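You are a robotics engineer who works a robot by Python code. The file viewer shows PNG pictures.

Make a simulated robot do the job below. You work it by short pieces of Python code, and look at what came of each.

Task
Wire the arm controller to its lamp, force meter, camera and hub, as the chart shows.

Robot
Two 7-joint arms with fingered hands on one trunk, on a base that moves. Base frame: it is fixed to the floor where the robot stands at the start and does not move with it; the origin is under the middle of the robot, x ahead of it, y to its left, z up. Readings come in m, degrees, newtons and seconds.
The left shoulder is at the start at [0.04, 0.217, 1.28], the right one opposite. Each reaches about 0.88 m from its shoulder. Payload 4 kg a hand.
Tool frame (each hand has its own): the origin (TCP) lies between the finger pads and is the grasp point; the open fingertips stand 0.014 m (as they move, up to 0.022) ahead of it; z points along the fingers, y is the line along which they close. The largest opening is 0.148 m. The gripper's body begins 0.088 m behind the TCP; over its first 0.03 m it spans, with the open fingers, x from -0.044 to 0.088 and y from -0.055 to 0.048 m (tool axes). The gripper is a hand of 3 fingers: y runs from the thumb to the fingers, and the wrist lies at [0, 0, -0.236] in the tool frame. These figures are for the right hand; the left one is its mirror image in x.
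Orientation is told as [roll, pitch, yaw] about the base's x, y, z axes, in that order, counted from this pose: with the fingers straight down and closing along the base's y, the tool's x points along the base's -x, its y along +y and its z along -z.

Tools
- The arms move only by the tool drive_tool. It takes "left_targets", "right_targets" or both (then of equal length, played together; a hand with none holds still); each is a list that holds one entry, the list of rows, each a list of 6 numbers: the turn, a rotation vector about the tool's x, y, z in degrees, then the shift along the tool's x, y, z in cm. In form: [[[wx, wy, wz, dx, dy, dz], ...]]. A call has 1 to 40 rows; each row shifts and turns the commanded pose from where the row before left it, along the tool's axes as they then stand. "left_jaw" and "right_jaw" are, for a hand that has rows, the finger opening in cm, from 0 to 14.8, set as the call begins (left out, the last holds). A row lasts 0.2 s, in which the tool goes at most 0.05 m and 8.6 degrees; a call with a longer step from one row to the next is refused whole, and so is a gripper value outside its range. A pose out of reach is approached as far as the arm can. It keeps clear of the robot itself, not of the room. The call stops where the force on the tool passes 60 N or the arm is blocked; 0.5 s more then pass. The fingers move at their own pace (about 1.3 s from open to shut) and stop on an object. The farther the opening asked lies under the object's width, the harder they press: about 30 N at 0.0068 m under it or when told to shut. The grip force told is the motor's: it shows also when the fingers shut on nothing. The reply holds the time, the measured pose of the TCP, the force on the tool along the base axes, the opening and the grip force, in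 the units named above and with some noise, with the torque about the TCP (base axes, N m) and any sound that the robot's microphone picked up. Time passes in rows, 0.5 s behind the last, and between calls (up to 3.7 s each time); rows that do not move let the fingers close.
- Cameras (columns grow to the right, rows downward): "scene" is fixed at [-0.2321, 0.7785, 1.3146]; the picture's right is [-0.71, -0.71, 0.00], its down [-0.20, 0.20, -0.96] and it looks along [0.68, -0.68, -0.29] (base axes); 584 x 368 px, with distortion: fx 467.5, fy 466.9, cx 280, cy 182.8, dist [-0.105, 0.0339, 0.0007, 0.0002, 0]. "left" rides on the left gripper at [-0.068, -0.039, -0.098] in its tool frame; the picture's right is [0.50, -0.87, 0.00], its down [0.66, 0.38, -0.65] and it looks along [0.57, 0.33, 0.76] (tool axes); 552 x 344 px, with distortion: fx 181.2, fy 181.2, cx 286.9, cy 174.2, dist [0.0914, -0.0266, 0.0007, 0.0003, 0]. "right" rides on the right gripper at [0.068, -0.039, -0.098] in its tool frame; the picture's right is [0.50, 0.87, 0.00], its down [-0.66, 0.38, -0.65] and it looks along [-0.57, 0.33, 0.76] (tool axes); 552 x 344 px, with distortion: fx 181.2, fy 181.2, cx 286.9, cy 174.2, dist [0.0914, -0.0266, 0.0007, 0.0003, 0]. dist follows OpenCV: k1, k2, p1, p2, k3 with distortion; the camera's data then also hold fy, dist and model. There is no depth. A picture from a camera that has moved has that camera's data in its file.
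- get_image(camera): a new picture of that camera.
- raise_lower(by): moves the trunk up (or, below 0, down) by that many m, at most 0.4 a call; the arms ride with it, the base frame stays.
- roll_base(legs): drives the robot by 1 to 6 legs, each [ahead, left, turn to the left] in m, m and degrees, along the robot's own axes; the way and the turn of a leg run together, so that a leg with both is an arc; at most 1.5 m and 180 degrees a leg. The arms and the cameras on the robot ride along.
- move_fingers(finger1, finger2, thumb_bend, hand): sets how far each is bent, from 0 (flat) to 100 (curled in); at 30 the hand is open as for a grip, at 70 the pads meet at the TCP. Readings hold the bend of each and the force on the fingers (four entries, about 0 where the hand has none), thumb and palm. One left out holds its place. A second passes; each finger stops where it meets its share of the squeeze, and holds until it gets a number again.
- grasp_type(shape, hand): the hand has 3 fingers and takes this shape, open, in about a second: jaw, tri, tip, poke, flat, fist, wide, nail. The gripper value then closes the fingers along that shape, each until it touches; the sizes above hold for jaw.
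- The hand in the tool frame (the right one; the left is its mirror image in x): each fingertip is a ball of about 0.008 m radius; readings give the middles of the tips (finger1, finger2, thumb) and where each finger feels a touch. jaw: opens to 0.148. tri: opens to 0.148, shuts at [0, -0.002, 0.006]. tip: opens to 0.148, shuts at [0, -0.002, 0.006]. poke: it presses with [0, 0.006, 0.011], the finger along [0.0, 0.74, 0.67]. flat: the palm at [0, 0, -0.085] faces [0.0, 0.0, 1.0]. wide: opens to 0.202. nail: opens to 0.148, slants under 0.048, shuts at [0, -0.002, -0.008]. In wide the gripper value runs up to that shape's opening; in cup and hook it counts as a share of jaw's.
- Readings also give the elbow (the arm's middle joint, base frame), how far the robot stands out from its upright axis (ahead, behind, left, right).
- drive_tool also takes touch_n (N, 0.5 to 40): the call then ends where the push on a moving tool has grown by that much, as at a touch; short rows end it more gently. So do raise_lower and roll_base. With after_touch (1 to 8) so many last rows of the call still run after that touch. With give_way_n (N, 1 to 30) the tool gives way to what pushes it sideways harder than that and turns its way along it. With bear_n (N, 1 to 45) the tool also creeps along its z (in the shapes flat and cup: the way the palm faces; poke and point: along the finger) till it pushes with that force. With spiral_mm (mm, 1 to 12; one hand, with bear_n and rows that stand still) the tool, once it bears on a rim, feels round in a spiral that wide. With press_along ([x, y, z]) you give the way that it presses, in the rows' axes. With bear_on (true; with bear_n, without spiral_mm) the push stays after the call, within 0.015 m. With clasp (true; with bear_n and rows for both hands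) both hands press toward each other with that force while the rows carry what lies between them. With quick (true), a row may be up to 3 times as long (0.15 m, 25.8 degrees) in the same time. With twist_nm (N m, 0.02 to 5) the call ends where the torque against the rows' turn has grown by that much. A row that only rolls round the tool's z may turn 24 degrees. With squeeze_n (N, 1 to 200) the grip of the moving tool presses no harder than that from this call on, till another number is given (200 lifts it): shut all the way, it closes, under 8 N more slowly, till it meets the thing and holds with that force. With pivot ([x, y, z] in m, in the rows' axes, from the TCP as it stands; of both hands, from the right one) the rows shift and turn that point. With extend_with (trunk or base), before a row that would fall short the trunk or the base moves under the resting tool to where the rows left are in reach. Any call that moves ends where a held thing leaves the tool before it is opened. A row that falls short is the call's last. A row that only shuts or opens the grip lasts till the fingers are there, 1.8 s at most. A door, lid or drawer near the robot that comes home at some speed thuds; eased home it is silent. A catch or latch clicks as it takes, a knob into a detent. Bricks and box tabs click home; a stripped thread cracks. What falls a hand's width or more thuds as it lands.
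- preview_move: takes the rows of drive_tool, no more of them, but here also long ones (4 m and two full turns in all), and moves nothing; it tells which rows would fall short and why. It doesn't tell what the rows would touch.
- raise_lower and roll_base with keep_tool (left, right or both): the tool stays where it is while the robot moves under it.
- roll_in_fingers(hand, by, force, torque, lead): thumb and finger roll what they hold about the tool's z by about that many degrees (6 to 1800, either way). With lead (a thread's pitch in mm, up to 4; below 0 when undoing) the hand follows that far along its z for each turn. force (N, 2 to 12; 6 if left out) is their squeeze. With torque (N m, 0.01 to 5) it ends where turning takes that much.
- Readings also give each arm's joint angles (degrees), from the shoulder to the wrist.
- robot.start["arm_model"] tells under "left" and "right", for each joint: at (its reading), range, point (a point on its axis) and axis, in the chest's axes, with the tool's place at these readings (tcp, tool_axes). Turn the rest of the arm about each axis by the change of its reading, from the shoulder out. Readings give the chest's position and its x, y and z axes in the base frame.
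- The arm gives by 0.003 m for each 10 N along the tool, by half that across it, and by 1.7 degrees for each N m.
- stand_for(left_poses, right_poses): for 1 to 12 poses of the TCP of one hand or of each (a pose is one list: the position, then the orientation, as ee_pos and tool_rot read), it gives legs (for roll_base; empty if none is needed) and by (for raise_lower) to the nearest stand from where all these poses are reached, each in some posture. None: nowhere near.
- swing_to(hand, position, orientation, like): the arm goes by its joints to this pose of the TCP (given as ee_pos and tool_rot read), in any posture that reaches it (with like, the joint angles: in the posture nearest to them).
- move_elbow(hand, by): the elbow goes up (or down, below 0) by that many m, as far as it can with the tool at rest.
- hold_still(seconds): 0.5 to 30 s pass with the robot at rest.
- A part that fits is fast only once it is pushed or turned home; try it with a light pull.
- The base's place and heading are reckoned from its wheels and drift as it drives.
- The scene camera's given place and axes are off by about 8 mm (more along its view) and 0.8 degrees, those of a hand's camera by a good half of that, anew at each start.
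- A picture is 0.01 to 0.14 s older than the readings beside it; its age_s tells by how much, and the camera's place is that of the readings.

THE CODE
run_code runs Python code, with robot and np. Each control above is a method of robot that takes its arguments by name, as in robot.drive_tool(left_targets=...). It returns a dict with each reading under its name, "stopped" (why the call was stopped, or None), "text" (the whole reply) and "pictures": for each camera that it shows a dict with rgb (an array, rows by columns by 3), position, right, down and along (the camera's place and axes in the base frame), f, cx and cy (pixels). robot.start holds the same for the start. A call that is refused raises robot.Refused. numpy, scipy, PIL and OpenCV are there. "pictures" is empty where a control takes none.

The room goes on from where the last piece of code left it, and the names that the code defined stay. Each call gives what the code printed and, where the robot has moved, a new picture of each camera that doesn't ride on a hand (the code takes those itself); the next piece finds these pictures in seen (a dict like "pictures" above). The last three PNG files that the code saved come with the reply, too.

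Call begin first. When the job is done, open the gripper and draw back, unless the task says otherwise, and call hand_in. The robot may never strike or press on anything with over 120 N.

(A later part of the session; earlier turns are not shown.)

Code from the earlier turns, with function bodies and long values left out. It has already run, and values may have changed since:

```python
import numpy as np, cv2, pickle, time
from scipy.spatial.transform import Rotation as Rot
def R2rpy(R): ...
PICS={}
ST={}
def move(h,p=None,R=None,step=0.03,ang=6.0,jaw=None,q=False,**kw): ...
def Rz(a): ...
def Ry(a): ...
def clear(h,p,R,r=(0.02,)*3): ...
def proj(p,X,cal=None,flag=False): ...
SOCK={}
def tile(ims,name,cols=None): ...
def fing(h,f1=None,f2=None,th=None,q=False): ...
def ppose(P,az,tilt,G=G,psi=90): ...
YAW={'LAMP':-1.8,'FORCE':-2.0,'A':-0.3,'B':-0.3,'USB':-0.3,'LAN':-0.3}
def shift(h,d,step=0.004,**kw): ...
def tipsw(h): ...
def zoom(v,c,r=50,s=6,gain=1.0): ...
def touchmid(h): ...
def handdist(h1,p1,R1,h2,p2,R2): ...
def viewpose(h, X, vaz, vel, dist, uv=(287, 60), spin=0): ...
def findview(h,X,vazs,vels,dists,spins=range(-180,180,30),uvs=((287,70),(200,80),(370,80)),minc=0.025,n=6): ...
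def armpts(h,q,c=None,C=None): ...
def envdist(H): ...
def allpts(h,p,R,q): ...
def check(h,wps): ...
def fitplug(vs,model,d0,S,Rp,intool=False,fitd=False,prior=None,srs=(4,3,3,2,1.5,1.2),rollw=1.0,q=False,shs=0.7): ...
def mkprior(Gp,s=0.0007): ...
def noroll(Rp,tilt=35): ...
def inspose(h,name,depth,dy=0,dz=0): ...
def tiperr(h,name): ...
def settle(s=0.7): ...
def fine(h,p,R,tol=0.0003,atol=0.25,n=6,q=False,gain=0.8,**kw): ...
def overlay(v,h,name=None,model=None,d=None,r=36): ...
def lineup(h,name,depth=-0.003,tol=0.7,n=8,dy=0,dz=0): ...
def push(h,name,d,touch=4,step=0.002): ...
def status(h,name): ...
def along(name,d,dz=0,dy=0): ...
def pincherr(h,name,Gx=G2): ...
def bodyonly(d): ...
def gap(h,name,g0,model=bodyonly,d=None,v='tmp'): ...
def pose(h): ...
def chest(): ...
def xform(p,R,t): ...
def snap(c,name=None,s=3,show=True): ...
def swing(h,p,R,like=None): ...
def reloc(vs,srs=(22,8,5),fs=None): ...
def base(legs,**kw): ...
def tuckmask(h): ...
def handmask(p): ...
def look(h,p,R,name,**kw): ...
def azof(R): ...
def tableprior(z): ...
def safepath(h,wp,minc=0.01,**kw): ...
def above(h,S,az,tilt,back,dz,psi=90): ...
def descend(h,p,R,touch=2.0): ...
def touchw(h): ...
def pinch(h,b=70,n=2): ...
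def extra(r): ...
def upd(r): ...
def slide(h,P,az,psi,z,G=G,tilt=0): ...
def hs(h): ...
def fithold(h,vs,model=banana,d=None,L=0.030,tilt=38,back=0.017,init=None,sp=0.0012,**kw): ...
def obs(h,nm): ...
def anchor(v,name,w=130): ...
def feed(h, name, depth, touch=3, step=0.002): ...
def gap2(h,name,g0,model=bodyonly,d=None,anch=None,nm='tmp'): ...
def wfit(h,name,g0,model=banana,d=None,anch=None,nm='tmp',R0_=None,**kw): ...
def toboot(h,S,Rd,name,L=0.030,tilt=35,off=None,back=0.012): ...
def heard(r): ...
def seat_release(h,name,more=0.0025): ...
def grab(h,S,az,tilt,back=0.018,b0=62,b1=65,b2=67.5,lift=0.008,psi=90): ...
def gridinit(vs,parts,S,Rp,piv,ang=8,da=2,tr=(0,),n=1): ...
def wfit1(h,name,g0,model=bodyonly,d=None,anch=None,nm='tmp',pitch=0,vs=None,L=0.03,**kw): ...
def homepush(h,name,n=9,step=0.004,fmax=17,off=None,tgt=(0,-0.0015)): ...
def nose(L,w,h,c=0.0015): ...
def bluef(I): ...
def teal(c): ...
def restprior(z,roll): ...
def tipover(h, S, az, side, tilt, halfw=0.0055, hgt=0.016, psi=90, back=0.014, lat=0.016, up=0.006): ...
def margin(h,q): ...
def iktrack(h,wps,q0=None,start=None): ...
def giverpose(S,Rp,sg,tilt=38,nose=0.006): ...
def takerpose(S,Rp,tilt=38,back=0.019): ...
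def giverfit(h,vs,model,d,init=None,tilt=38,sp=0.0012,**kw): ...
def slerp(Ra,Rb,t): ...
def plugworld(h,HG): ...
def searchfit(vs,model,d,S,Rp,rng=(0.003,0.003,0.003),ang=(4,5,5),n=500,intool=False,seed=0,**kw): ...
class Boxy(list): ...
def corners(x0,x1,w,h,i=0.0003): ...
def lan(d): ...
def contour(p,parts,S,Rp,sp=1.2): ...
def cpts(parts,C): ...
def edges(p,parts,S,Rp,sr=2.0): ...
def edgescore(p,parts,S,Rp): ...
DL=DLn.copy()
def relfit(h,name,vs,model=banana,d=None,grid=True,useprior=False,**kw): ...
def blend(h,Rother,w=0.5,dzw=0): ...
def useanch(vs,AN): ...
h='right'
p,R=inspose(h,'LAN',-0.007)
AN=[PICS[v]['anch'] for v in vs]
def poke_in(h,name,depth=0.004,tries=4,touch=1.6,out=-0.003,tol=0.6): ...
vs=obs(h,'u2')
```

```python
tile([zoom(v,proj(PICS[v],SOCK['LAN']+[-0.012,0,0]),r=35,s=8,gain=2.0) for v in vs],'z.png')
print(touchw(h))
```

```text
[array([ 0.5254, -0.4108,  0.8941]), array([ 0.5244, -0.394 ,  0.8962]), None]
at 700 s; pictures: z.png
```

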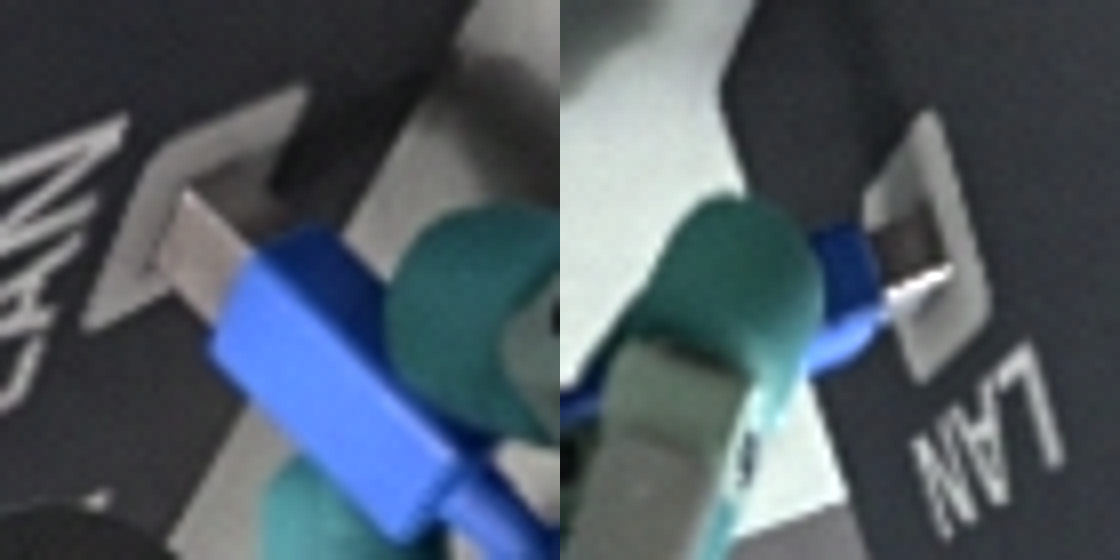

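```python
def pinchrel(h,name,off=None):
    t,R=pose(h);off=np.zeros(3) if off is None else off
    return Rz(YAW[name]).T@(t+off+R@touchmid(h)-SOCK[name])*1000
for i in range(2):
    e=pinchrel(h,'LAN',AN[0])/1000
    r=shift(h,[0.003,-0.5*e[1],-0.5*(e[2]+0.0005)],step=0.001,touch_n=3,q=True);settle(0.5)
    print(pinchrel(h,'LAN',AN[0]).round(1),ST[h+'_mean force'],heard(r));hs(h)
    if r['stopped'] or min(ST[h+'_finger forces'][:2])<3.5: break
vs=obs(h,'u3');useanch(vs,AN)
tile([zoom(v,proj(PICS[v],SOCK['LAN']+[-0.012,0,0]),r=35,s=8,gain=2.0) for v in vs],'z.png')
```

```text
>> ['stopped in row 4 (right hand): the force on the tool changed by as much as was asked; the commanded pose now l']
[-29.8   1.7   1. ] [-1.09, -0.53, 0.11] []
  ff [5.9, 5.9] bend [68.0, 62.0] tips [[9.2, 3.3, 9.2], [-18.0, 5.0, 11.1]] touch [[2.1, 3.6, 10.0], [-12.9, 4.4, 11.2]] sep 15.1 z [0.8949, 0.8963] F [-1.8, -0.2, -0.6]
at 702 s; pictures: scene, z.png
```

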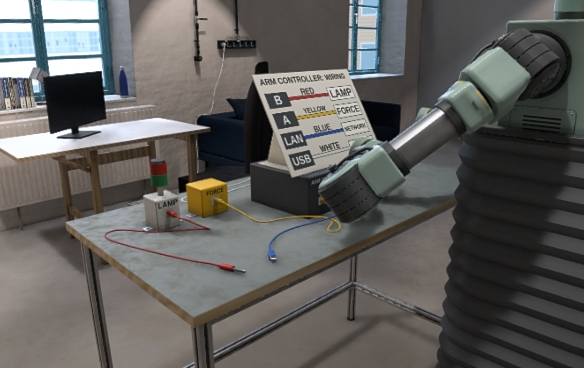

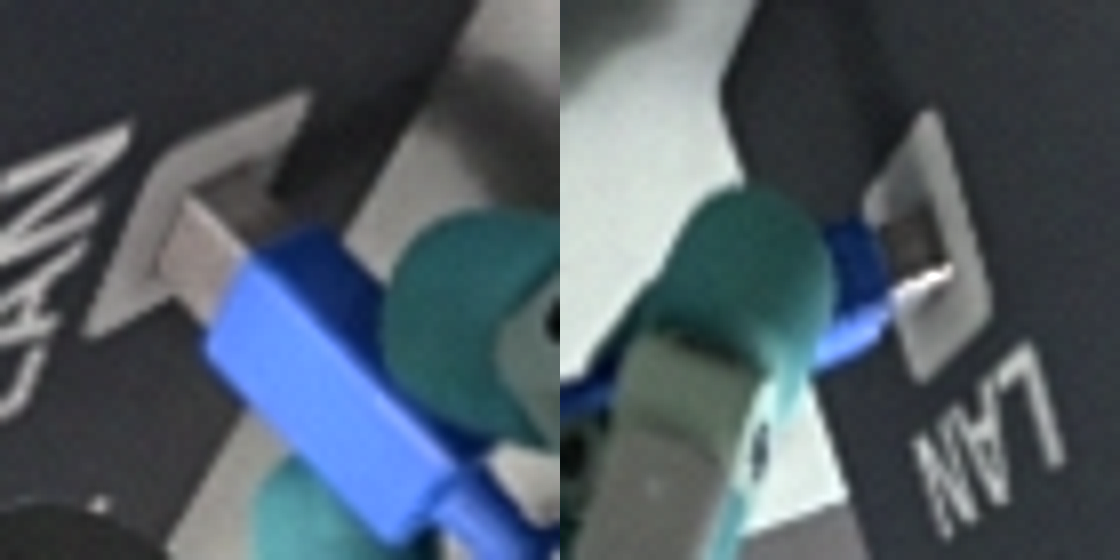

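```python
def lanbody(d): return Boxy([corners(-d[0],0,d[1],d[2]),corners(-0.0003,0.004,d[4],d[5]),corners(-d[0]-0.012,-d[0],0.007,0.007)])
def bfit(vs,name,g0,d,model=lanbody,R0_=None,n=300):
    Rw=Rz(YAW[name])
    S,R,_=searchfit(vs,model,d,along(name,-g0),Rw if R0_ is None else R0_,rng=(0.003,0.002,0.002),ang=(3,5,5),n=n,shs=0.3,q=True)
    e=Rw.T@(S-SOCK[name])*1000;eul=Rot.from_matrix(Rw.T@R).as_euler('xyz',degrees=True)
    print('shoulder',e.round(1),'tip',(Rw.T@(S+R[:,0]*d[3]-SOCK[name])*1000).round(1),'roll %.1f pitch-up %.1f yaw %.1f'%(eul[0],-eul[1],eul[2]));return S,R
S_,R_=bfit(vs,'LAN',0.009,DL)
```

```text
shoulder [-9.9  1.   1.3] tip [3.1 0.8 1.4] roll 0.8 pitch-up 0.1 yaw -0.9
at 702 s; pictures: fit.png
```

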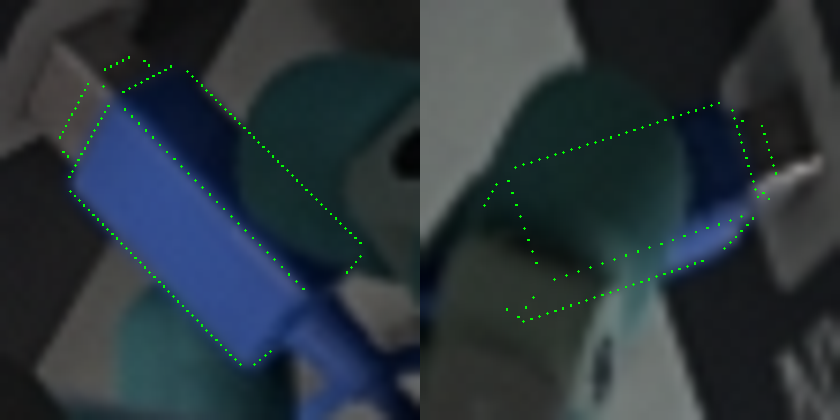

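```python
for i in range(3):
    e=pinchrel(h,'LAN',AN[0])/1000
    r=shift(h,[0.0025,-0.7*(e[1]-0.0005),-0.7*(e[2]-0.0)],step=0.001,touch_n=4,q=True);settle(0.5)
    print(pinchrel(h,'LAN',AN[0]).round(1),ST[h+'_mean force'],heard(r));hs(h)
    if r['stopped'] or min(ST[h+'_finger forces'][:2])<4 or ST[h+'_mean force'][0]<-4: break
vs=obs(h,'u4');useanch(vs,AN);S_,R_=bfit(vs,'LAN',0.007,DL)
tile([zoom(v,proj(PICS[v],SOCK['LAN']+[-0.012,0,0]),r=35,s=8,gain=2.0) for v in vs],'z.png')
```

```text
[-29.1   0.1   0.5] [-4.17, -0.04, 0.04] []
  ff [6.1, 6.3] bend [68.0, 62.0] tips [[8.8, 3.8, 8.6], [-18.2, 6.0, 12.4]] touch [[2.5, 3.9, 9.9], [-13.5, 5.7, 11.1]] sep 16.1 z [0.8945, 0.8956] F [-3.7, 0.2, 0.2]
shoulder [-9.6  1.3  0.9] tip [3.3 1.8 0.7] roll -0.7 pitch-up -1.3 yaw 2.4
at 704 s; pictures: scene, fit.png, z.png
```

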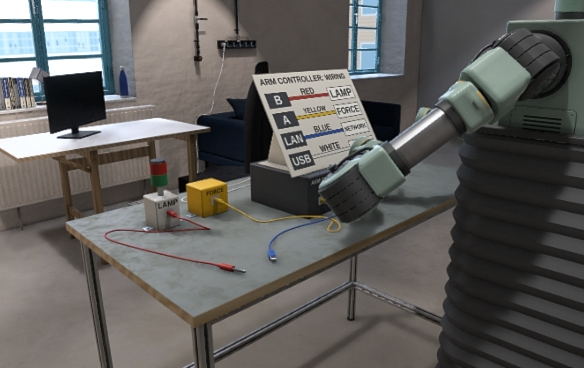

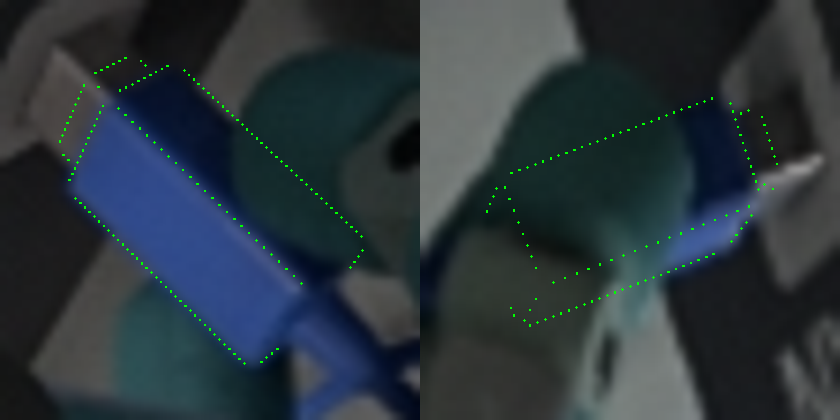

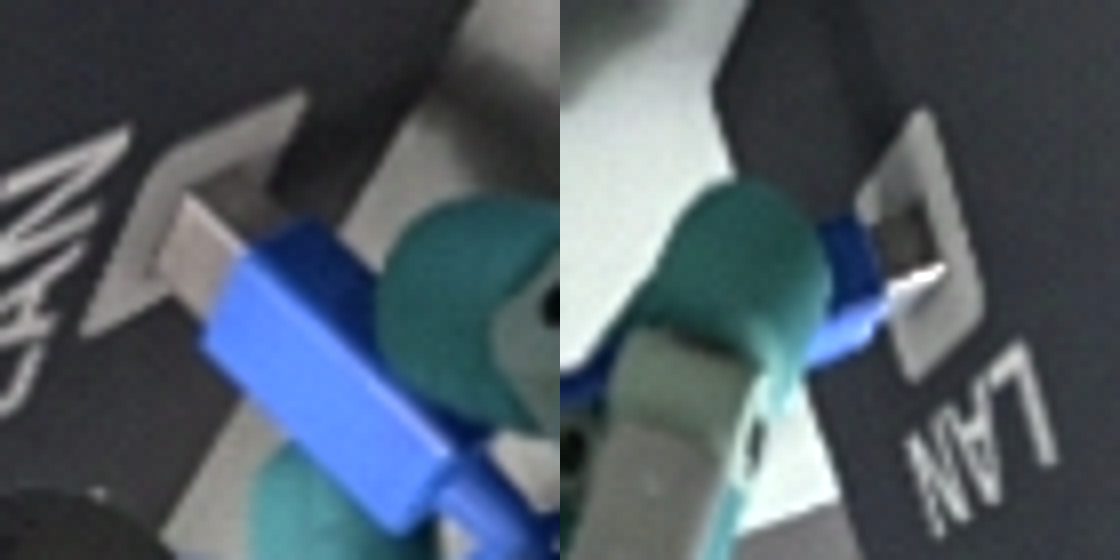

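```python
for i in range(3):
    e=pinchrel(h,'LAN',AN[0])/1000
    r=shift(h,[0.002,-0.5*(e[1]-0.0),-0.5*(e[2]-0.0)],step=0.001,touch_n=4,q=True);settle(0.5)
    print(pinchrel(h,'LAN',AN[0]).round(1),ST[h+'_mean force'],heard(r));hs(h)
    if r['stopped'] or min(ST[h+'_finger forces'][:2])<4.5 or ST[h+'_mean force'][0]<-6.5: break
vs=obs(h,'u5');useanch(vs,AN);S_,R_=bfit(vs,'LAN',0.008,DL)
tile([zoom(v,proj(PICS[v],SOCK['LAN']+[-0.012,0,0]),r=35,s=8,gain=2.0) for v in vs],'z.png')
```

```text
[-27.3  -0.7   0.3] [-3.05, -0.02, 0.1] []
  ff [6.1, 6.2] bend [68.0, 62.0] tips [[8.8, 3.8, 8.6], [-18.2, 6.0, 12.4]] touch [[2.6, 4.0, 9.6], [-13.2, 6.4, 11.3]] sep 16.1 z [0.8947, 0.8949] F [-3.7, 0.2, 0.5]
[-27.4   0.9  -1.1] [-5.1, -0.21, 0.0] []
  ff [6.5, 6.3] bend [68.0, 62.0] tips [[8.8, 3.8, 8.6], [-18.2, 7.2, 11.8]] touch [[3.5, 5.3, 10.3], [-12.8, 6.0, 10.4]] sep 16.3 z [0.8921, 0.8947] F [-4.2, -0.3, 0.6]
[-24.9   0.1  -0.7] [-6.46, -0.04, 0.0] []
  ff [6.6, 6.5] bend [67.0, 61.0] tips [[8.9, 4.8, 8.8], [-17.1, 8.2, 11.4]] touch [[3.2, 5.6, 10.1], [-12.3, 7.0, 11.1]] sep 15.6 z [0.8932, 0.8945] F [-6.2, 0.3, -0.9]
shoulder [-6.2  0.3  0.5] tip [6.7 0.3 1.2] roll 0.2 pitch-up 3.1 yaw 0.1
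at 709 s; pictures: scene, fit.png, z.png
```

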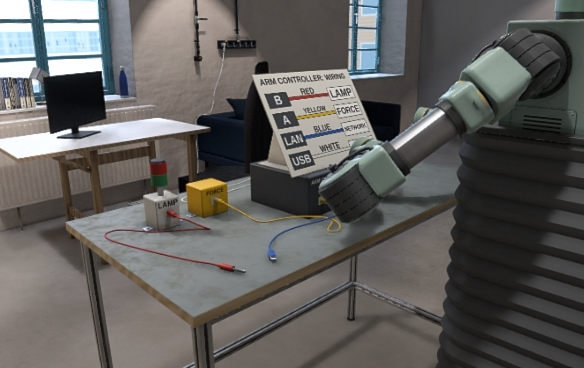

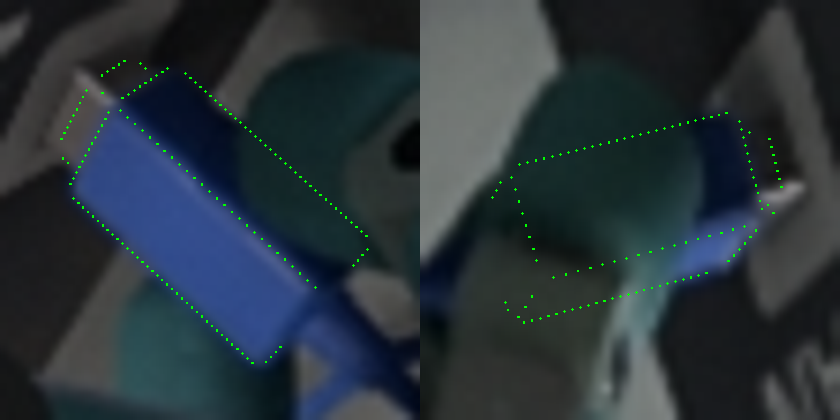

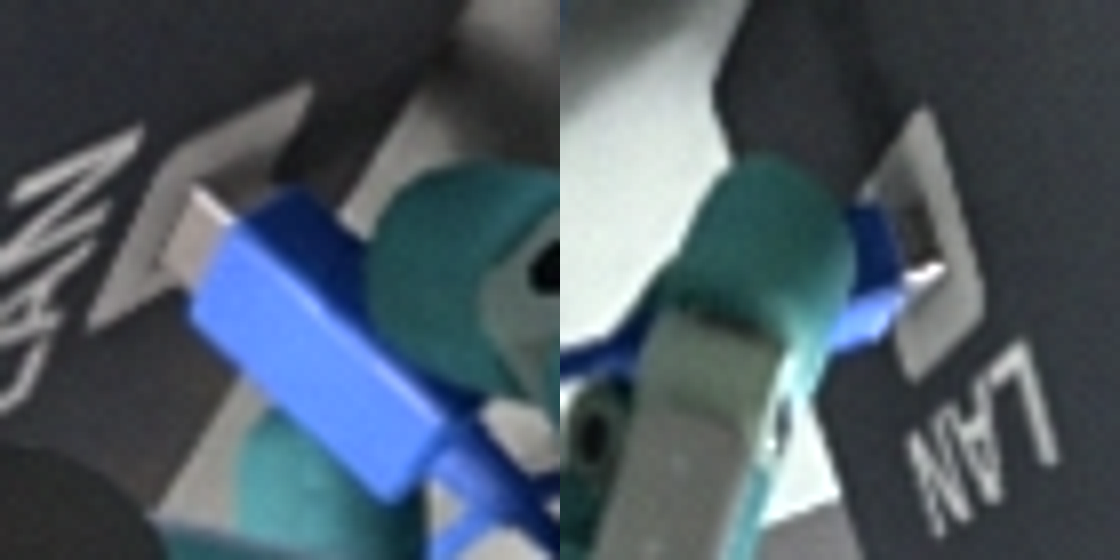

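```python
def creep(h,name,n=5,fmax=11,ffmin=4,off=None,step=0.002,tgt=(0,0)):
    hd=[]
    for i in range(n):
        e=pinchrel(h,name,off)/1000
        r=shift(h,Rz(YAW[name])@np.array([step,-0.5*(e[1]-tgt[0]),-0.5*(e[2]-tgt[1])]),step=0.001,touch_n=5,q=True);hd+=heard(r);r2=settle(0.5);hd+=heard(r2)
        ff=ST[h+'_finger forces'][:2]
        if min(ff)<0.5: print('lost touch');break
        print(pinchrel(h,name,off).round(1),ST[h+'_mean force'],hd,'ff',ff,(np.array(ST[h+'_fingertips'][:2])*1000).round(1).tolist())
        if hd or min(ff)<ffmin or ST[h+'_mean force'][0]<-fmax: break
    return hd
creep(h,'LAN',5,off=AN[0])
vs=obs(h,'u6');useanch(vs,AN);S_,R_=bfit(vs,'LAN',0.003,DL)
tile([zoom(v,proj(PICS[v],SOCK['LAN']+[-0.012,0,0]),r=35,s=8,gain=2.0) for v in vs],'z.png')
```

```text
[-25.2  -0.4   0.5] [-7.23, -0.24, 0.55] [] ff [6.4, 6.6] [[8.9, 4.8, 8.8], [-17.1, 8.2, 11.4]]
[-23.1  -0.6  -1. ] [-7.66, -0.85, -0.02] [] ff [6.7, 6.5] [[8.3, 5.6, 9.8], [-18.2, 9.2, 12.8]]
[-20.5   0.1  -1.9] [-7.94, -0.6, -0.21] [] ff [7.0, 6.3] [[9.6, 6.3, 9.2], [-18.2, 9.2, 12.8]]
[-20.5   1.4  -0.8] [-7.83, -0.11, -0.13] [] ff [6.8, 6.4] [[8.0, 6.5, 8.9], [-18.2, 9.2, 12.8]]
[-17.2   0.6   0.3] [-6.13, -0.71, 0.03] [] ff [5.8, 5.7] [[8.1, 4.8, 9.2], [-19.4, 9.4, 11.2]]
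shoulder [-5.5 -0.7  2.2] tip [ 7.4 -0.4  2.3] roll 0.2 pitch-up 0.7 yaw 1.4
at 717 s; pictures: scene, fit.png, z.png
```

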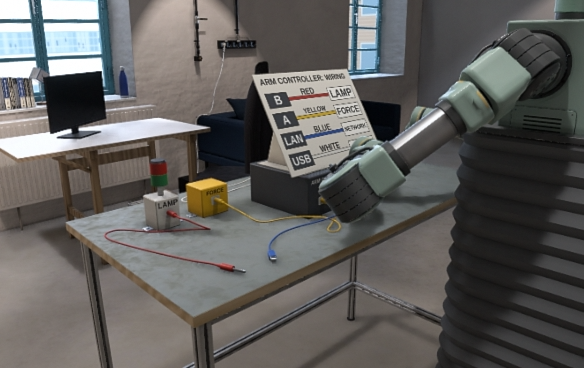

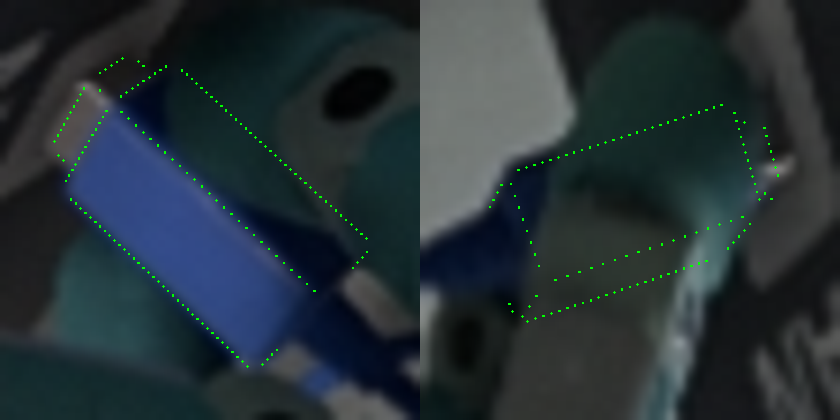

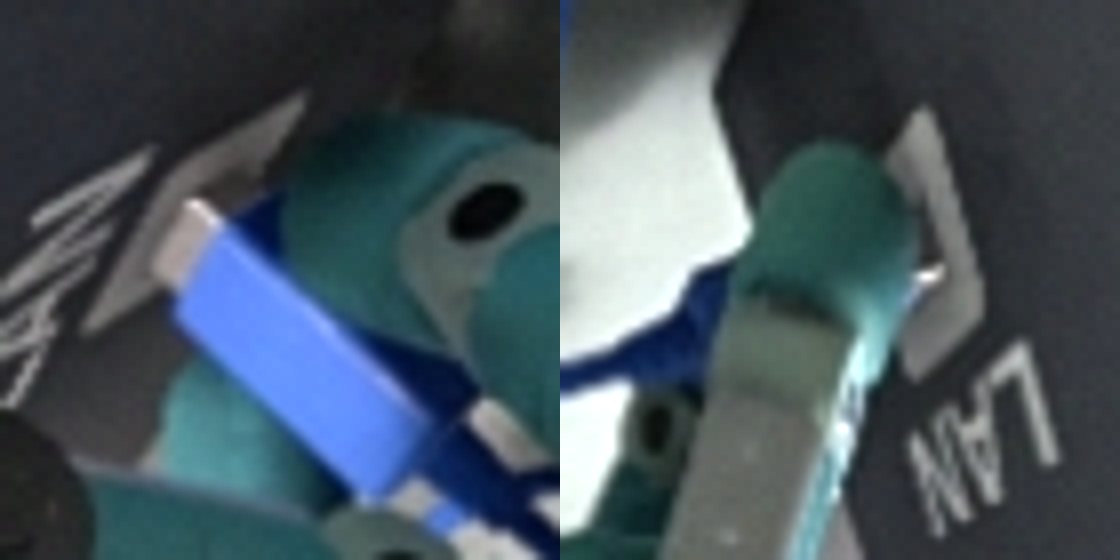

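```python
for i in range(3):
    shift(h,[-0.0017,0,0],step=0.001,q=True);settle(0.5);print(pinchrel(h,'LAN',AN[0]).round(1),ST[h+'_mean force']);hs(h)
    if ST[h+'_mean force'][0]>-1.5: break
vs=obs(h,'u7');useanch(vs,AN)
tile([zoom(v,proj(PICS[v],SOCK['LAN']+[-0.012,0,0]),r=35,s=8,gain=2.0) for v in vs],'z.png')
```

```text
[-18.4   0.2   0.1] [-4.37, -0.71, -0.08]
  ff [5.7, 5.4] bend [68.0, 61.0] tips [[8.1, 4.8, 9.2], [-18.6, 8.3, 12.3]] touch [[3.2, 6.6, 9.6], [-12.9, 8.5, 10.6]] sep 16.2 z [0.8941, 0.8952] F [-4.4, -0.4, 0.1]
[-16.6  -0.2  -0.3] [-2.19, 0.38, 0.29]
  ff [4.9, 5.6] bend [68.0, 61.0] tips [[8.1, 4.8, 9.2], [-18.6, 8.3, 12.3]] touch [[3.4, 5.2, 10.4], [-13.1, 6.7, 10.6]] sep 16.6 z [0.8932, 0.8953] F [-2.8, 0.1, -0.1]
[-16.6  -0.3   1.5] [-1.22, 0.27, -0.21]
  ff [5.0, 5.2] bend [68.0, 61.0] tips [[8.0, 3.8, 9.1], [-18.6, 8.3, 12.3]] touch [[3.3, 4.5, 9.6], [-13.3, 7.3, 10.8]] sep 16.9 z [0.8958, 0.8964] F [-0.2, 0.1, 0.2]
at 721 s; pictures: scene, z.png
```

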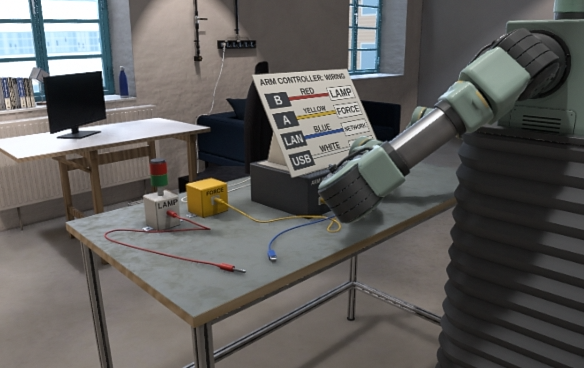

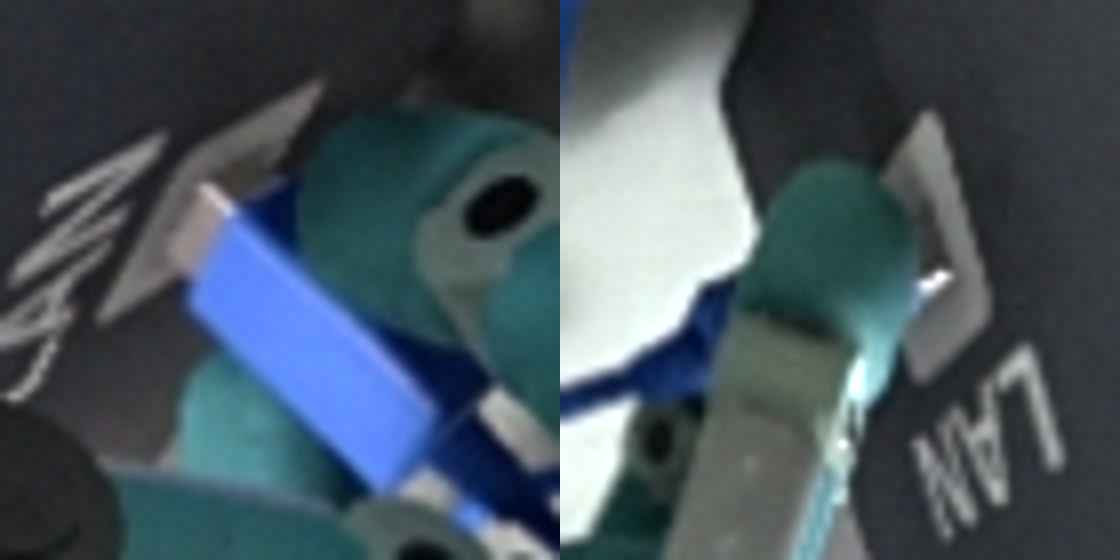

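```python
fing(h,58,58);settle(0.5)
vs=obs(h,'u8');useanch(vs,AN);S_,R_=bfit(vs,'LAN',0.005,DL)
tile([zoom(v,proj(PICS[v],SOCK['LAN']+[-0.012,0,0]),r=35,s=8,gain=2.0) for v in vs],'z.png')
```

```text
bend [57.0, 57.0, 100.0] tips [[27.2, 16.5, 6.2], [-28.2, 16.9, 6.5], [0.3, 28.7, -38.1]] ff [0.0, 0.0, 0.1, 0.1, 0.0, 0.0] g 0.0 F [-1.2, 0.9, -0.1] None
shoulder [-5.3 -0.2  1.2] tip [ 7.6 -0.4  1.7] roll 1.4 pitch-up 2.2 yaw -1.1
at 723 s; pictures: scene, fit.png, z.png
```

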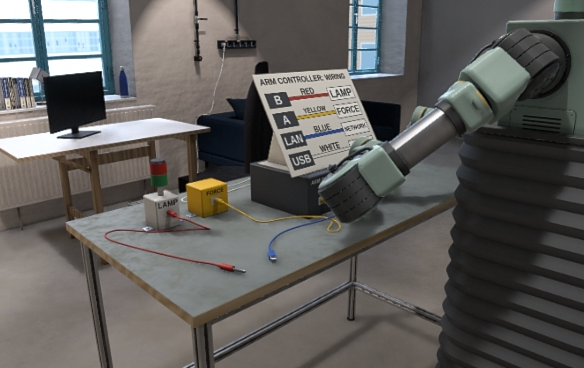

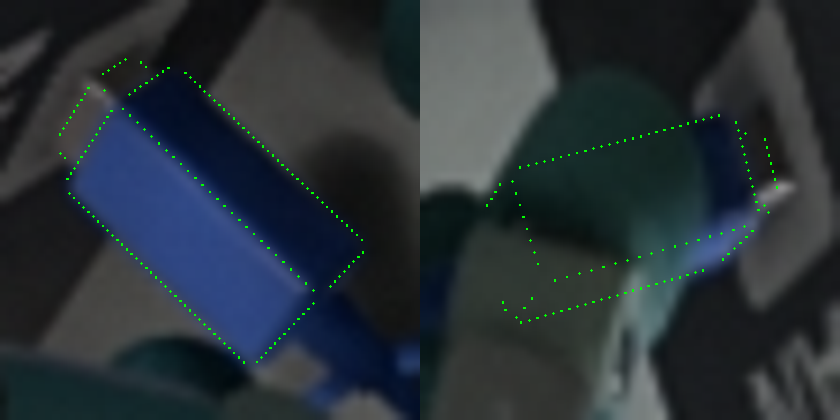

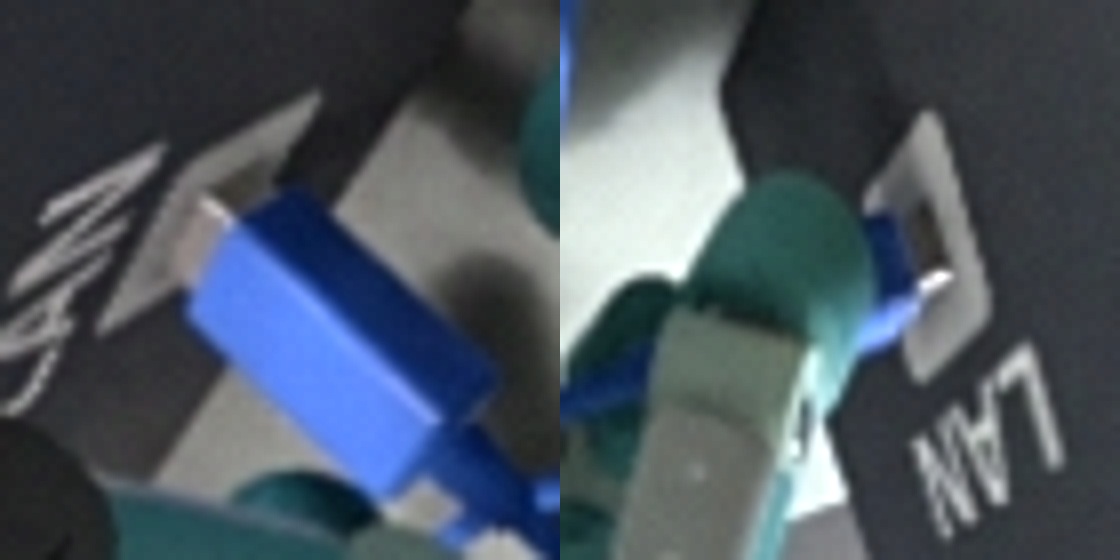

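```python
fing(h,62,62,q=True)
Sx=along('LAN',-0.0053);Rx_=Rz(YAW['LAN'])@Ry(-2)
toboot(h,Sx,Rx_,'LAN',L=0.0295,off=AN[0],back=0.010)
fing(h,73,73);hs(h)
vs=obs(h,'u9');useanch(vs,AN)
tile([zoom(v,proj(PICS[v],SOCK['LAN']+[-0.025,0,0]),r=45,s=6,gain=2.0) for v in vs],'z.png')
```

```text
fine [np.float64(1.5), np.float64(0.7)] err mm [-0.33  0.2  -0.55] deg 0.33
bend [71.0, 71.0, 100.0] tips [[8.3, 2.5, 4.1], [-6.7, 0.8, 4.4], [0.0, 27.9, -40.0]] ff [1.7, 2.1, 0.0, 0.1, 0.0, 0.1] g 2.0 F [-4.4, 0.7, -0.3] None
  ff [1.7, 2.1] bend [71.0, 71.0] tips [[8.3, 2.5, 4.1], [-6.7, 0.8, 4.4]] touch [[2.4, -1.7, 5.6], [-1.9, -2.8, 4.3]] sep 4.6 z [0.8949, 0.8966] F [-4.4, 0.7, -0.3]
at 729 s; pictures: scene, z.png
```

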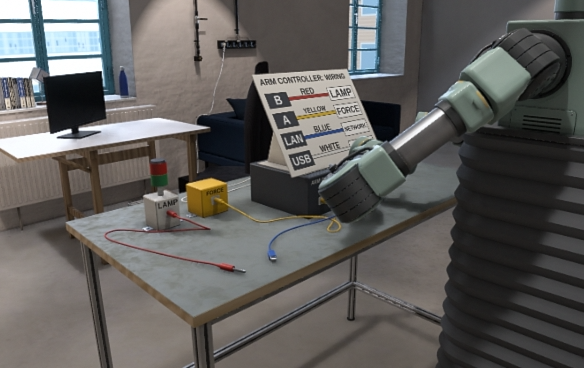

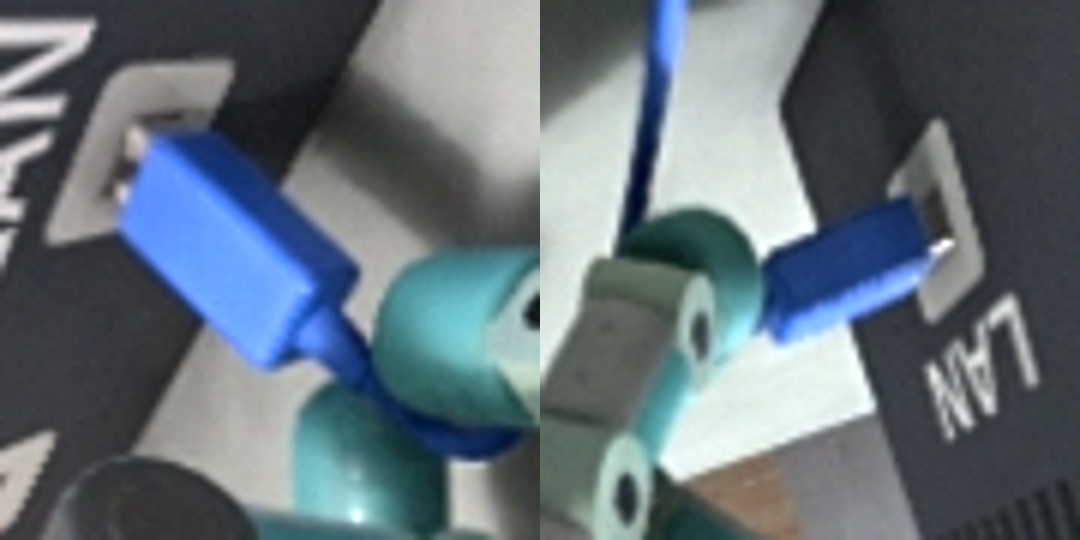

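```python
hd=homepush(h,'LAN',n=6,step=0.003,off=AN[0],tgt=(0,-0.001))
vs=obs(h,'u10');useanch(vs,AN)
tile([zoom(v,proj(PICS[v],SOCK['LAN']+[-0.025,0,0]),r=45,s=6,gain=2.0) for v in vs],'z.png')
```

```text
[-44.6  -0.3  -2.7] F [-5.96, 0.32, -0.19] ff [2.2, 2.6, 0.0] []
[-42.6  -0.2  -1.6] F [-9.5, 0.16, 0.19] ff [2.9, 3.1, 0.0] []
[-40.4  -0.8  -0.7] F [-12.5, -0.47, -1.2] ff [3.6, 3.6, 0.0] []
[-40.1   1.5  -3.7] F [-14.06, 1.01, -6.41] ff [9.2, 9.0, 0.0] []
[-36.7   1.3  -2.2] F [-13.35, 1.07, -5.02] ff [15.2, 8.8, 0.0] []
[-35.2   1.6  -1.3] F [-17.71, 0.72, -5.72] ff [18.2, 9.7, 0.0] []
at 737 s; pictures: scene, z.png
```

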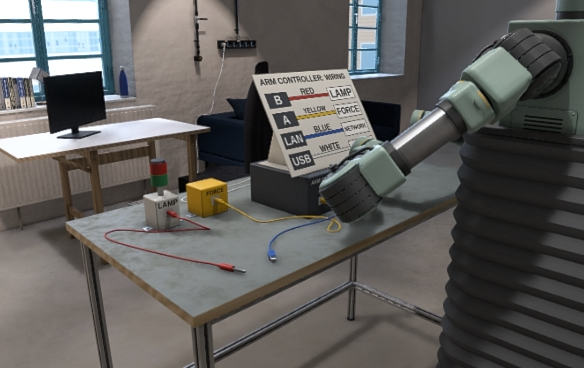

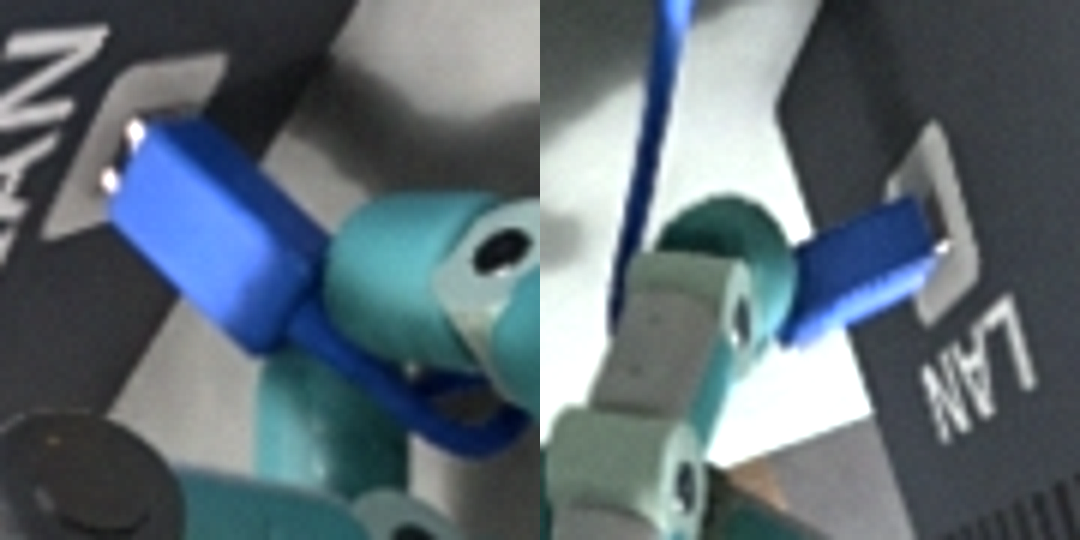

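```python
hs(h)
S_,R_=bfit(vs,'LAN',0.004,DL)
shift(h,[-0.005,0,-0.001],step=0.002,q=True);settle(0.5);hs(h)
fing(h,62,62,q=True);shift(h,[-0.004,0,0],step=0.002,q=True);settle(0.5)
vs=obs(h,'u11');useanch(vs,AN);S_,R_=bfit(vs,'LAN',0.004,DL)
tile([zoom(v,proj(PICS[v],SOCK['LAN']+[-0.025,0,0]),r=45,s=6,gain=2.0) for v in vs],'z.png')
```

```text
ff [18.2, 9.7] bend [68.0, 71.0] tips [[10.1, 5.1, 5.8], [-5.3, 6.2, 3.6]] touch [[7.9, 1.1, 7.6], [-1.2, 4.2, 2.7]] sep 10.8 z [0.8947, 0.897] F [-18.3, 1.4, -4.8]
shoulder [-3.4 -0.5  0.9] tip [ 9.5 -0.  -0.1] roll 1.4 pitch-up -4.7 yaw 2.2
  ff [13.7, 8.7] bend [69.0, 71.0] tips [[11.4, 4.1, 6.0], [-5.4, 4.9, 4.0]] touch [[7.0, -0.5, 5.6], [-0.1, 2.7, 2.8]] sep 8.3 z [0.8969, 0.8974] F [-10.3, 1.1, -6.4]
shoulder [-4.2  0.6  1.5] tip [8.7 1.3 0.9] roll 2.9 pitch-up -3.0 yaw 3.2
at 741 s; pictures: scene, fit.png, z.png
```

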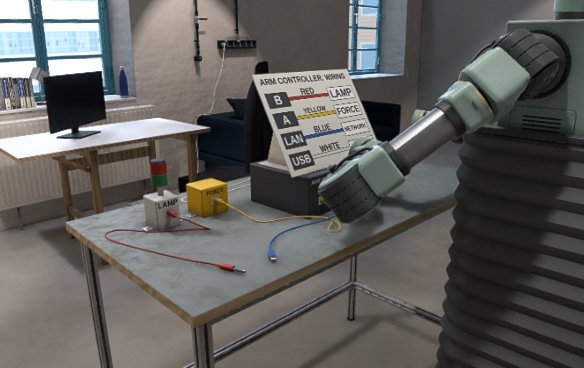

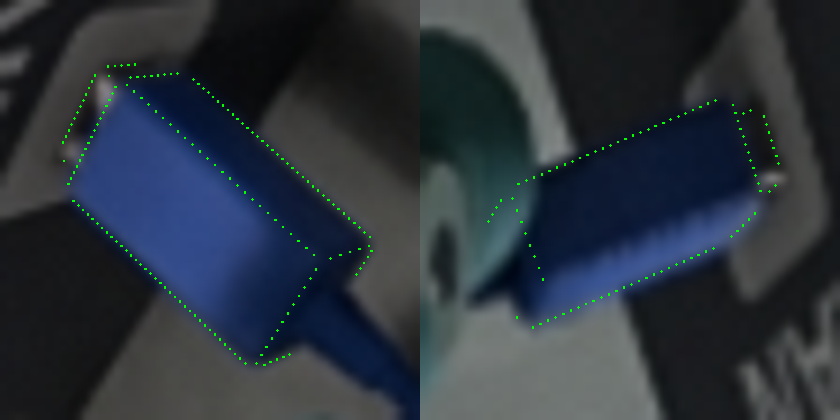

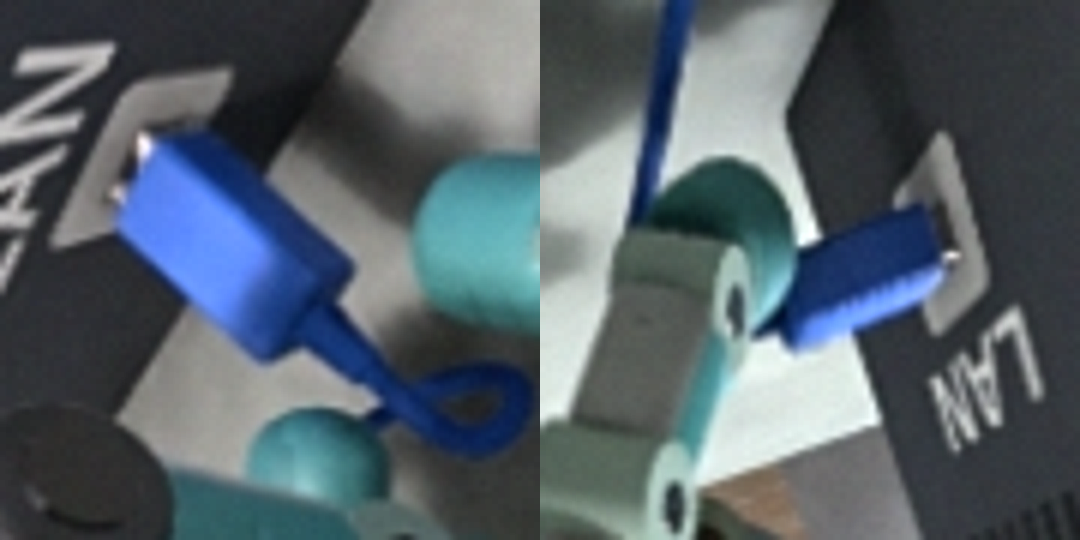

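```python
def ballrel(h,name,off=None):
    off=np.zeros(3) if off is None else off
    return Rz(YAW[name]).T@(tipsw(h)[:2].mean(0)+off-SOCK[name])*1000
def rearpush(h,name,n=8,step=0.0025,fmax=20,off=None,tgt=(0,0.0005),kf=0.00015):
    hd=[];F=np.zeros(3)
    for i in range(n):
        e=ballrel(h,name,off)/1000
        d=np.array([step,-0.5*(e[1]-tgt[0])+kf*F[1],-0.5*(e[2]-tgt[1])+kf*F[2]])
        r=shift(h,Rz(YAW[name])@d,step=0.0015,touch_n=12,q=True);hd=heard(r);r2=settle(0.5);hd+=heard(r2);F=np.array(ST[h+'_mean force'])
        print(ballrel(h,name,off).round(1),'F',F,'ff',ST[h+'_finger forces'][:2],'x',(np.array(ST[h+'_fingertips'])[:2,0]*1000).round(1),hd)
        if hd or r['stopped'] or -F[0]>fmax or abs(F[2])>4.5: break
    return hd
Gb=np.array([0,0.0035,0.005])
p,R=ppose(along('LAN',-0.046,dz=0.001,dy=-0.0004)-AN[0],YAW['LAN'],35,Gb)
move(h,p,R,step=0.004,q=True);fine(h,p,R,tol=0.001,atol=1,n=3)
fing(h,68.5,68.5);settle(0.5);print(ballrel(h,'LAN',AN[0]),ST[h+'_mean force'])
hd=rearpush(h,'LAN',n=4,off=AN[0],tgt=(-0.0003,0.001),fmax=10)
vs=obs(h,'u12');useanch(vs,AN)
tile([zoom(v,proj(PICS[v],SOCK['LAN']+[-0.025,0,0]),r=45,s=6,gain=2.0) for v in vs],'z.png')
```

```text
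fine [np.float64(0.6)] err mm [-0.63  0.11  0.05] deg 0.3
bend [68.0, 68.0, 100.0] tips [[10.0, 6.2, 6.4], [-10.2, 6.1, 6.2], [0.2, 28.4, -38.7]] ff [0.1, 0.0, 0.0, 0.0, 0.0, 0.0] g 0.1 F [0.7, -0.3, -0.9] None
[-47.9552  -0.2499  -1.5378] [-0.09, 0.24, 0.17]
[-45.2  -0.6  -0.6] F [-0.15 -0.02  0.31] ff [0.0, 0.0] x [ 10.  -10.2] []
[-42.1  -0.8  -0.3] F [-0.28 -0.17 -0.39] ff [0.7, 0.2] x [  9.9 -10.2] []
[-39.5  -1.    0.4] F [-0.57  0.03  0.61] ff [1.1, 0.8] x [ 10.4 -10.1] []
  >> ['stopped in row 2 (right hand): the held thing left the tool; the commanded pose is now the measured one']
[-40.1   3.5   2.6] F [-1.48 -1.16  0.79] ff [1.6, 0.0] x [  7.5 -15.9] []
at 751 s; pictures: scene, z.png
```

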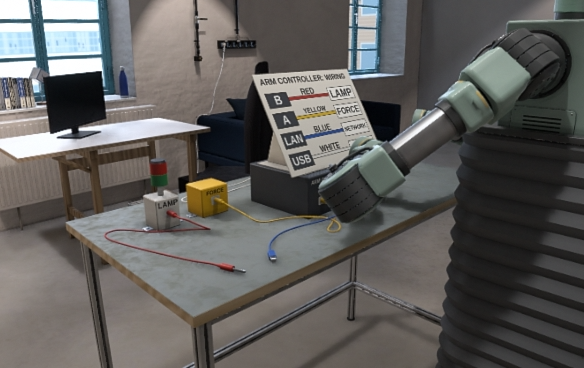

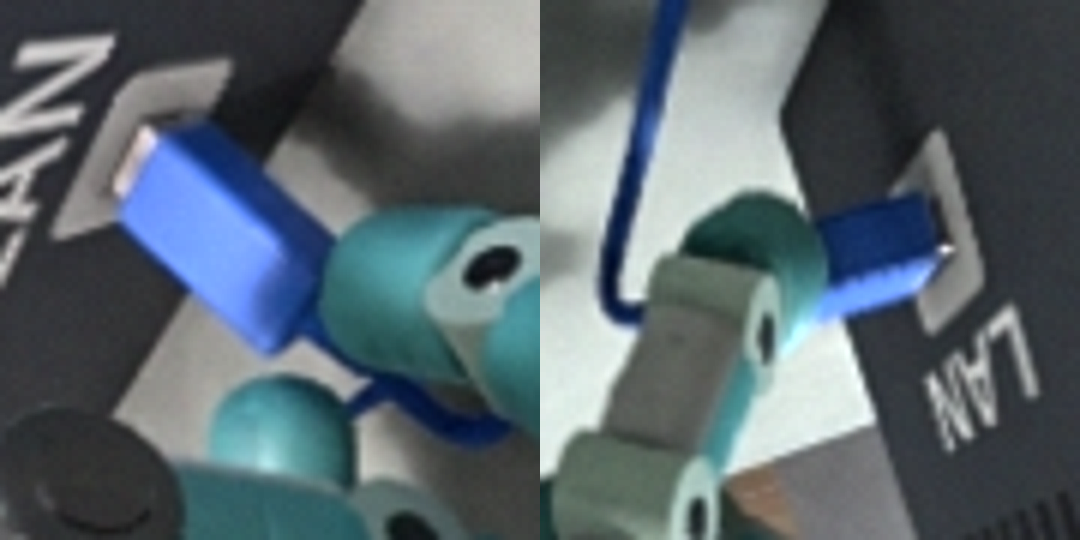

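```python
fing(h,61,61,q=True);settle(0.5)
vs=obs(h,'u13');useanch(vs,AN);S_,R_=bfit(vs,'LAN',0.004,DL)
p,R=ppose(along('LAN',-0.027,dz=0.0003,dy=0.0)-AN[0],YAW['LAN'],35,np.array([0,0.006,0.0075]))
move(h,p,R,step=0.004,q=True);fine(h,p,R,tol=0.0008,atol=1,n=4)
fing(h,69.5,69.5);settle(0.5);hs(h);print(ballrel(h,'LAN',AN[0]),pinchrel(h,'LAN',AN[0]),ST[h+'_mean force'])
vs=obs(h,'u14');useanch(vs,AN)
tile([zoom(v,proj(PICS[v],SOCK['LAN']+[-0.025,0,0]),r=45,s=6,gain=2.0) for v in vs],'z.png')
```

```text
shoulder [-3.9  1.1  0.9] tip [9.1 1.2 1.1] roll 1.8 pitch-up 0.7 yaw 0.6
fine [np.float64(1.7), np.float64(1.9), np.float64(2.3), np.float64(1.4)] err mm [-1.35  2.15  0.46] deg 0.2
bend [65.0, 66.0, 100.0] tips [[14.1, 6.4, 9.2], [-12.3, 5.2, 7.8], [-0.2, 27.8, -38.4]] ff [8.2, 8.0, 0.1, 0.0, 0.1, 0.0] g 8.0 F [-5.4, -0.7, 0.7] None
  ff [8.1, 8.1] bend [65.0, 66.0] tips [[14.1, 6.4, 9.2], [-12.3, 5.2, 7.8]] touch [[8.3, 6.0, 8.3], [-7.9, 5.0, 8.1]] sep 16.2 z [0.8929, 0.8936] F [-5.5, -0.1, 0.5]
[-28.4168   0.4167  -1.7383] [-28.3445   1.1176  -1.3217] [-5.05, -0.06, 0.59]
at 761 s; pictures: scene, fit.png, z.png
```

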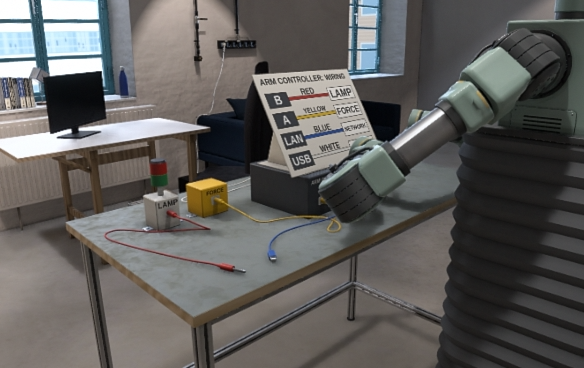

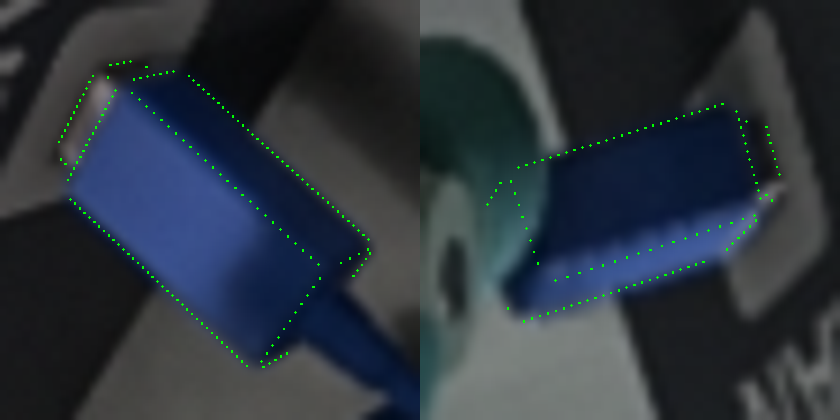

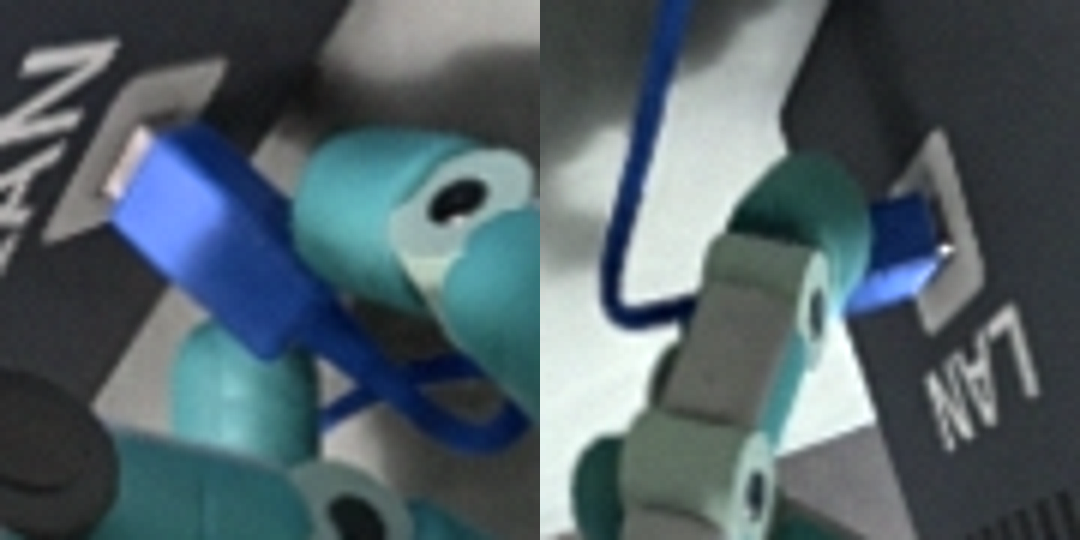

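```python
shift(h,[0,-0.0005,0.0015],step=0.002,q=True);settle(0.5);hs(h)
fing(h,75,75);settle(0.5);hs(h);print(pinchrel(h,'LAN',AN[0]),ST[h+'_mean force'])
hd=creep(h,'LAN',4,fmax=18,ffmin=5,off=AN[0],tgt=(0.0005,0.0))
vs=obs(h,'u15');useanch(vs,AN)
tile([zoom(v,proj(PICS[v],SOCK['LAN']+[-0.025,0,0]),r=45,s=6,gain=2.0) for v in vs],'z.png')
```

```text
ff [7.9, 7.9] bend [65.0, 66.0] tips [[14.1, 6.4, 9.2], [-12.3, 5.2, 7.8]] touch [[7.0, 6.0, 8.9], [-8.1, 4.7, 9.6]] sep 15.2 z [0.8929, 0.893] F [-3.4, -0.5, -0.3]
bend [66.0, 66.0, 100.0] tips [[13.8, 5.0, 8.0], [-13.3, 3.6, 6.3], [-0.2, 27.8, -38.4]] ff [8.6, 8.7, 0.0, 0.1, 0.1, 0.0] g 8.5 F [-3.6, -0.2, -1.7] None
  ff [8.5, 8.6] bend [66.0, 66.0] tips [[13.8, 5.0, 8.0], [-13.3, 3.6, 6.3]] touch [[7.5, 5.1, 8.6], [-7.7, 4.7, 7.3]] sep 15.3 z [0.8932, 0.8945] F [-3.9, 0.5, -1.3]
[-29.2118   1.2268  -0.6741] [-3.93, 0.31, -1.29]
[-27.8   2.2   1.4] [-7.36, 0.03, -0.12] [] ff [8.9, 8.8] [[13.7, 5.7, 8.4], [-12.6, 6.1, 6.8]]
[-26.8  -1.2   0.1] [-8.95, 0.2, -0.14] [] ff [8.7, 9.3] [[13.7, 5.7, 8.4], [-12.6, 6.1, 6.8]]
  >> ['heard: snap']
[-25.3   1.   -0.1] [-9.66, 0.02, -0.23] ['heard: snap'] ff [8.9, 9.1] [[13.7, 7.0, 8.1], [-12.6, 6.1, 6.8]]
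at 769 s; pictures: scene, z.png
```

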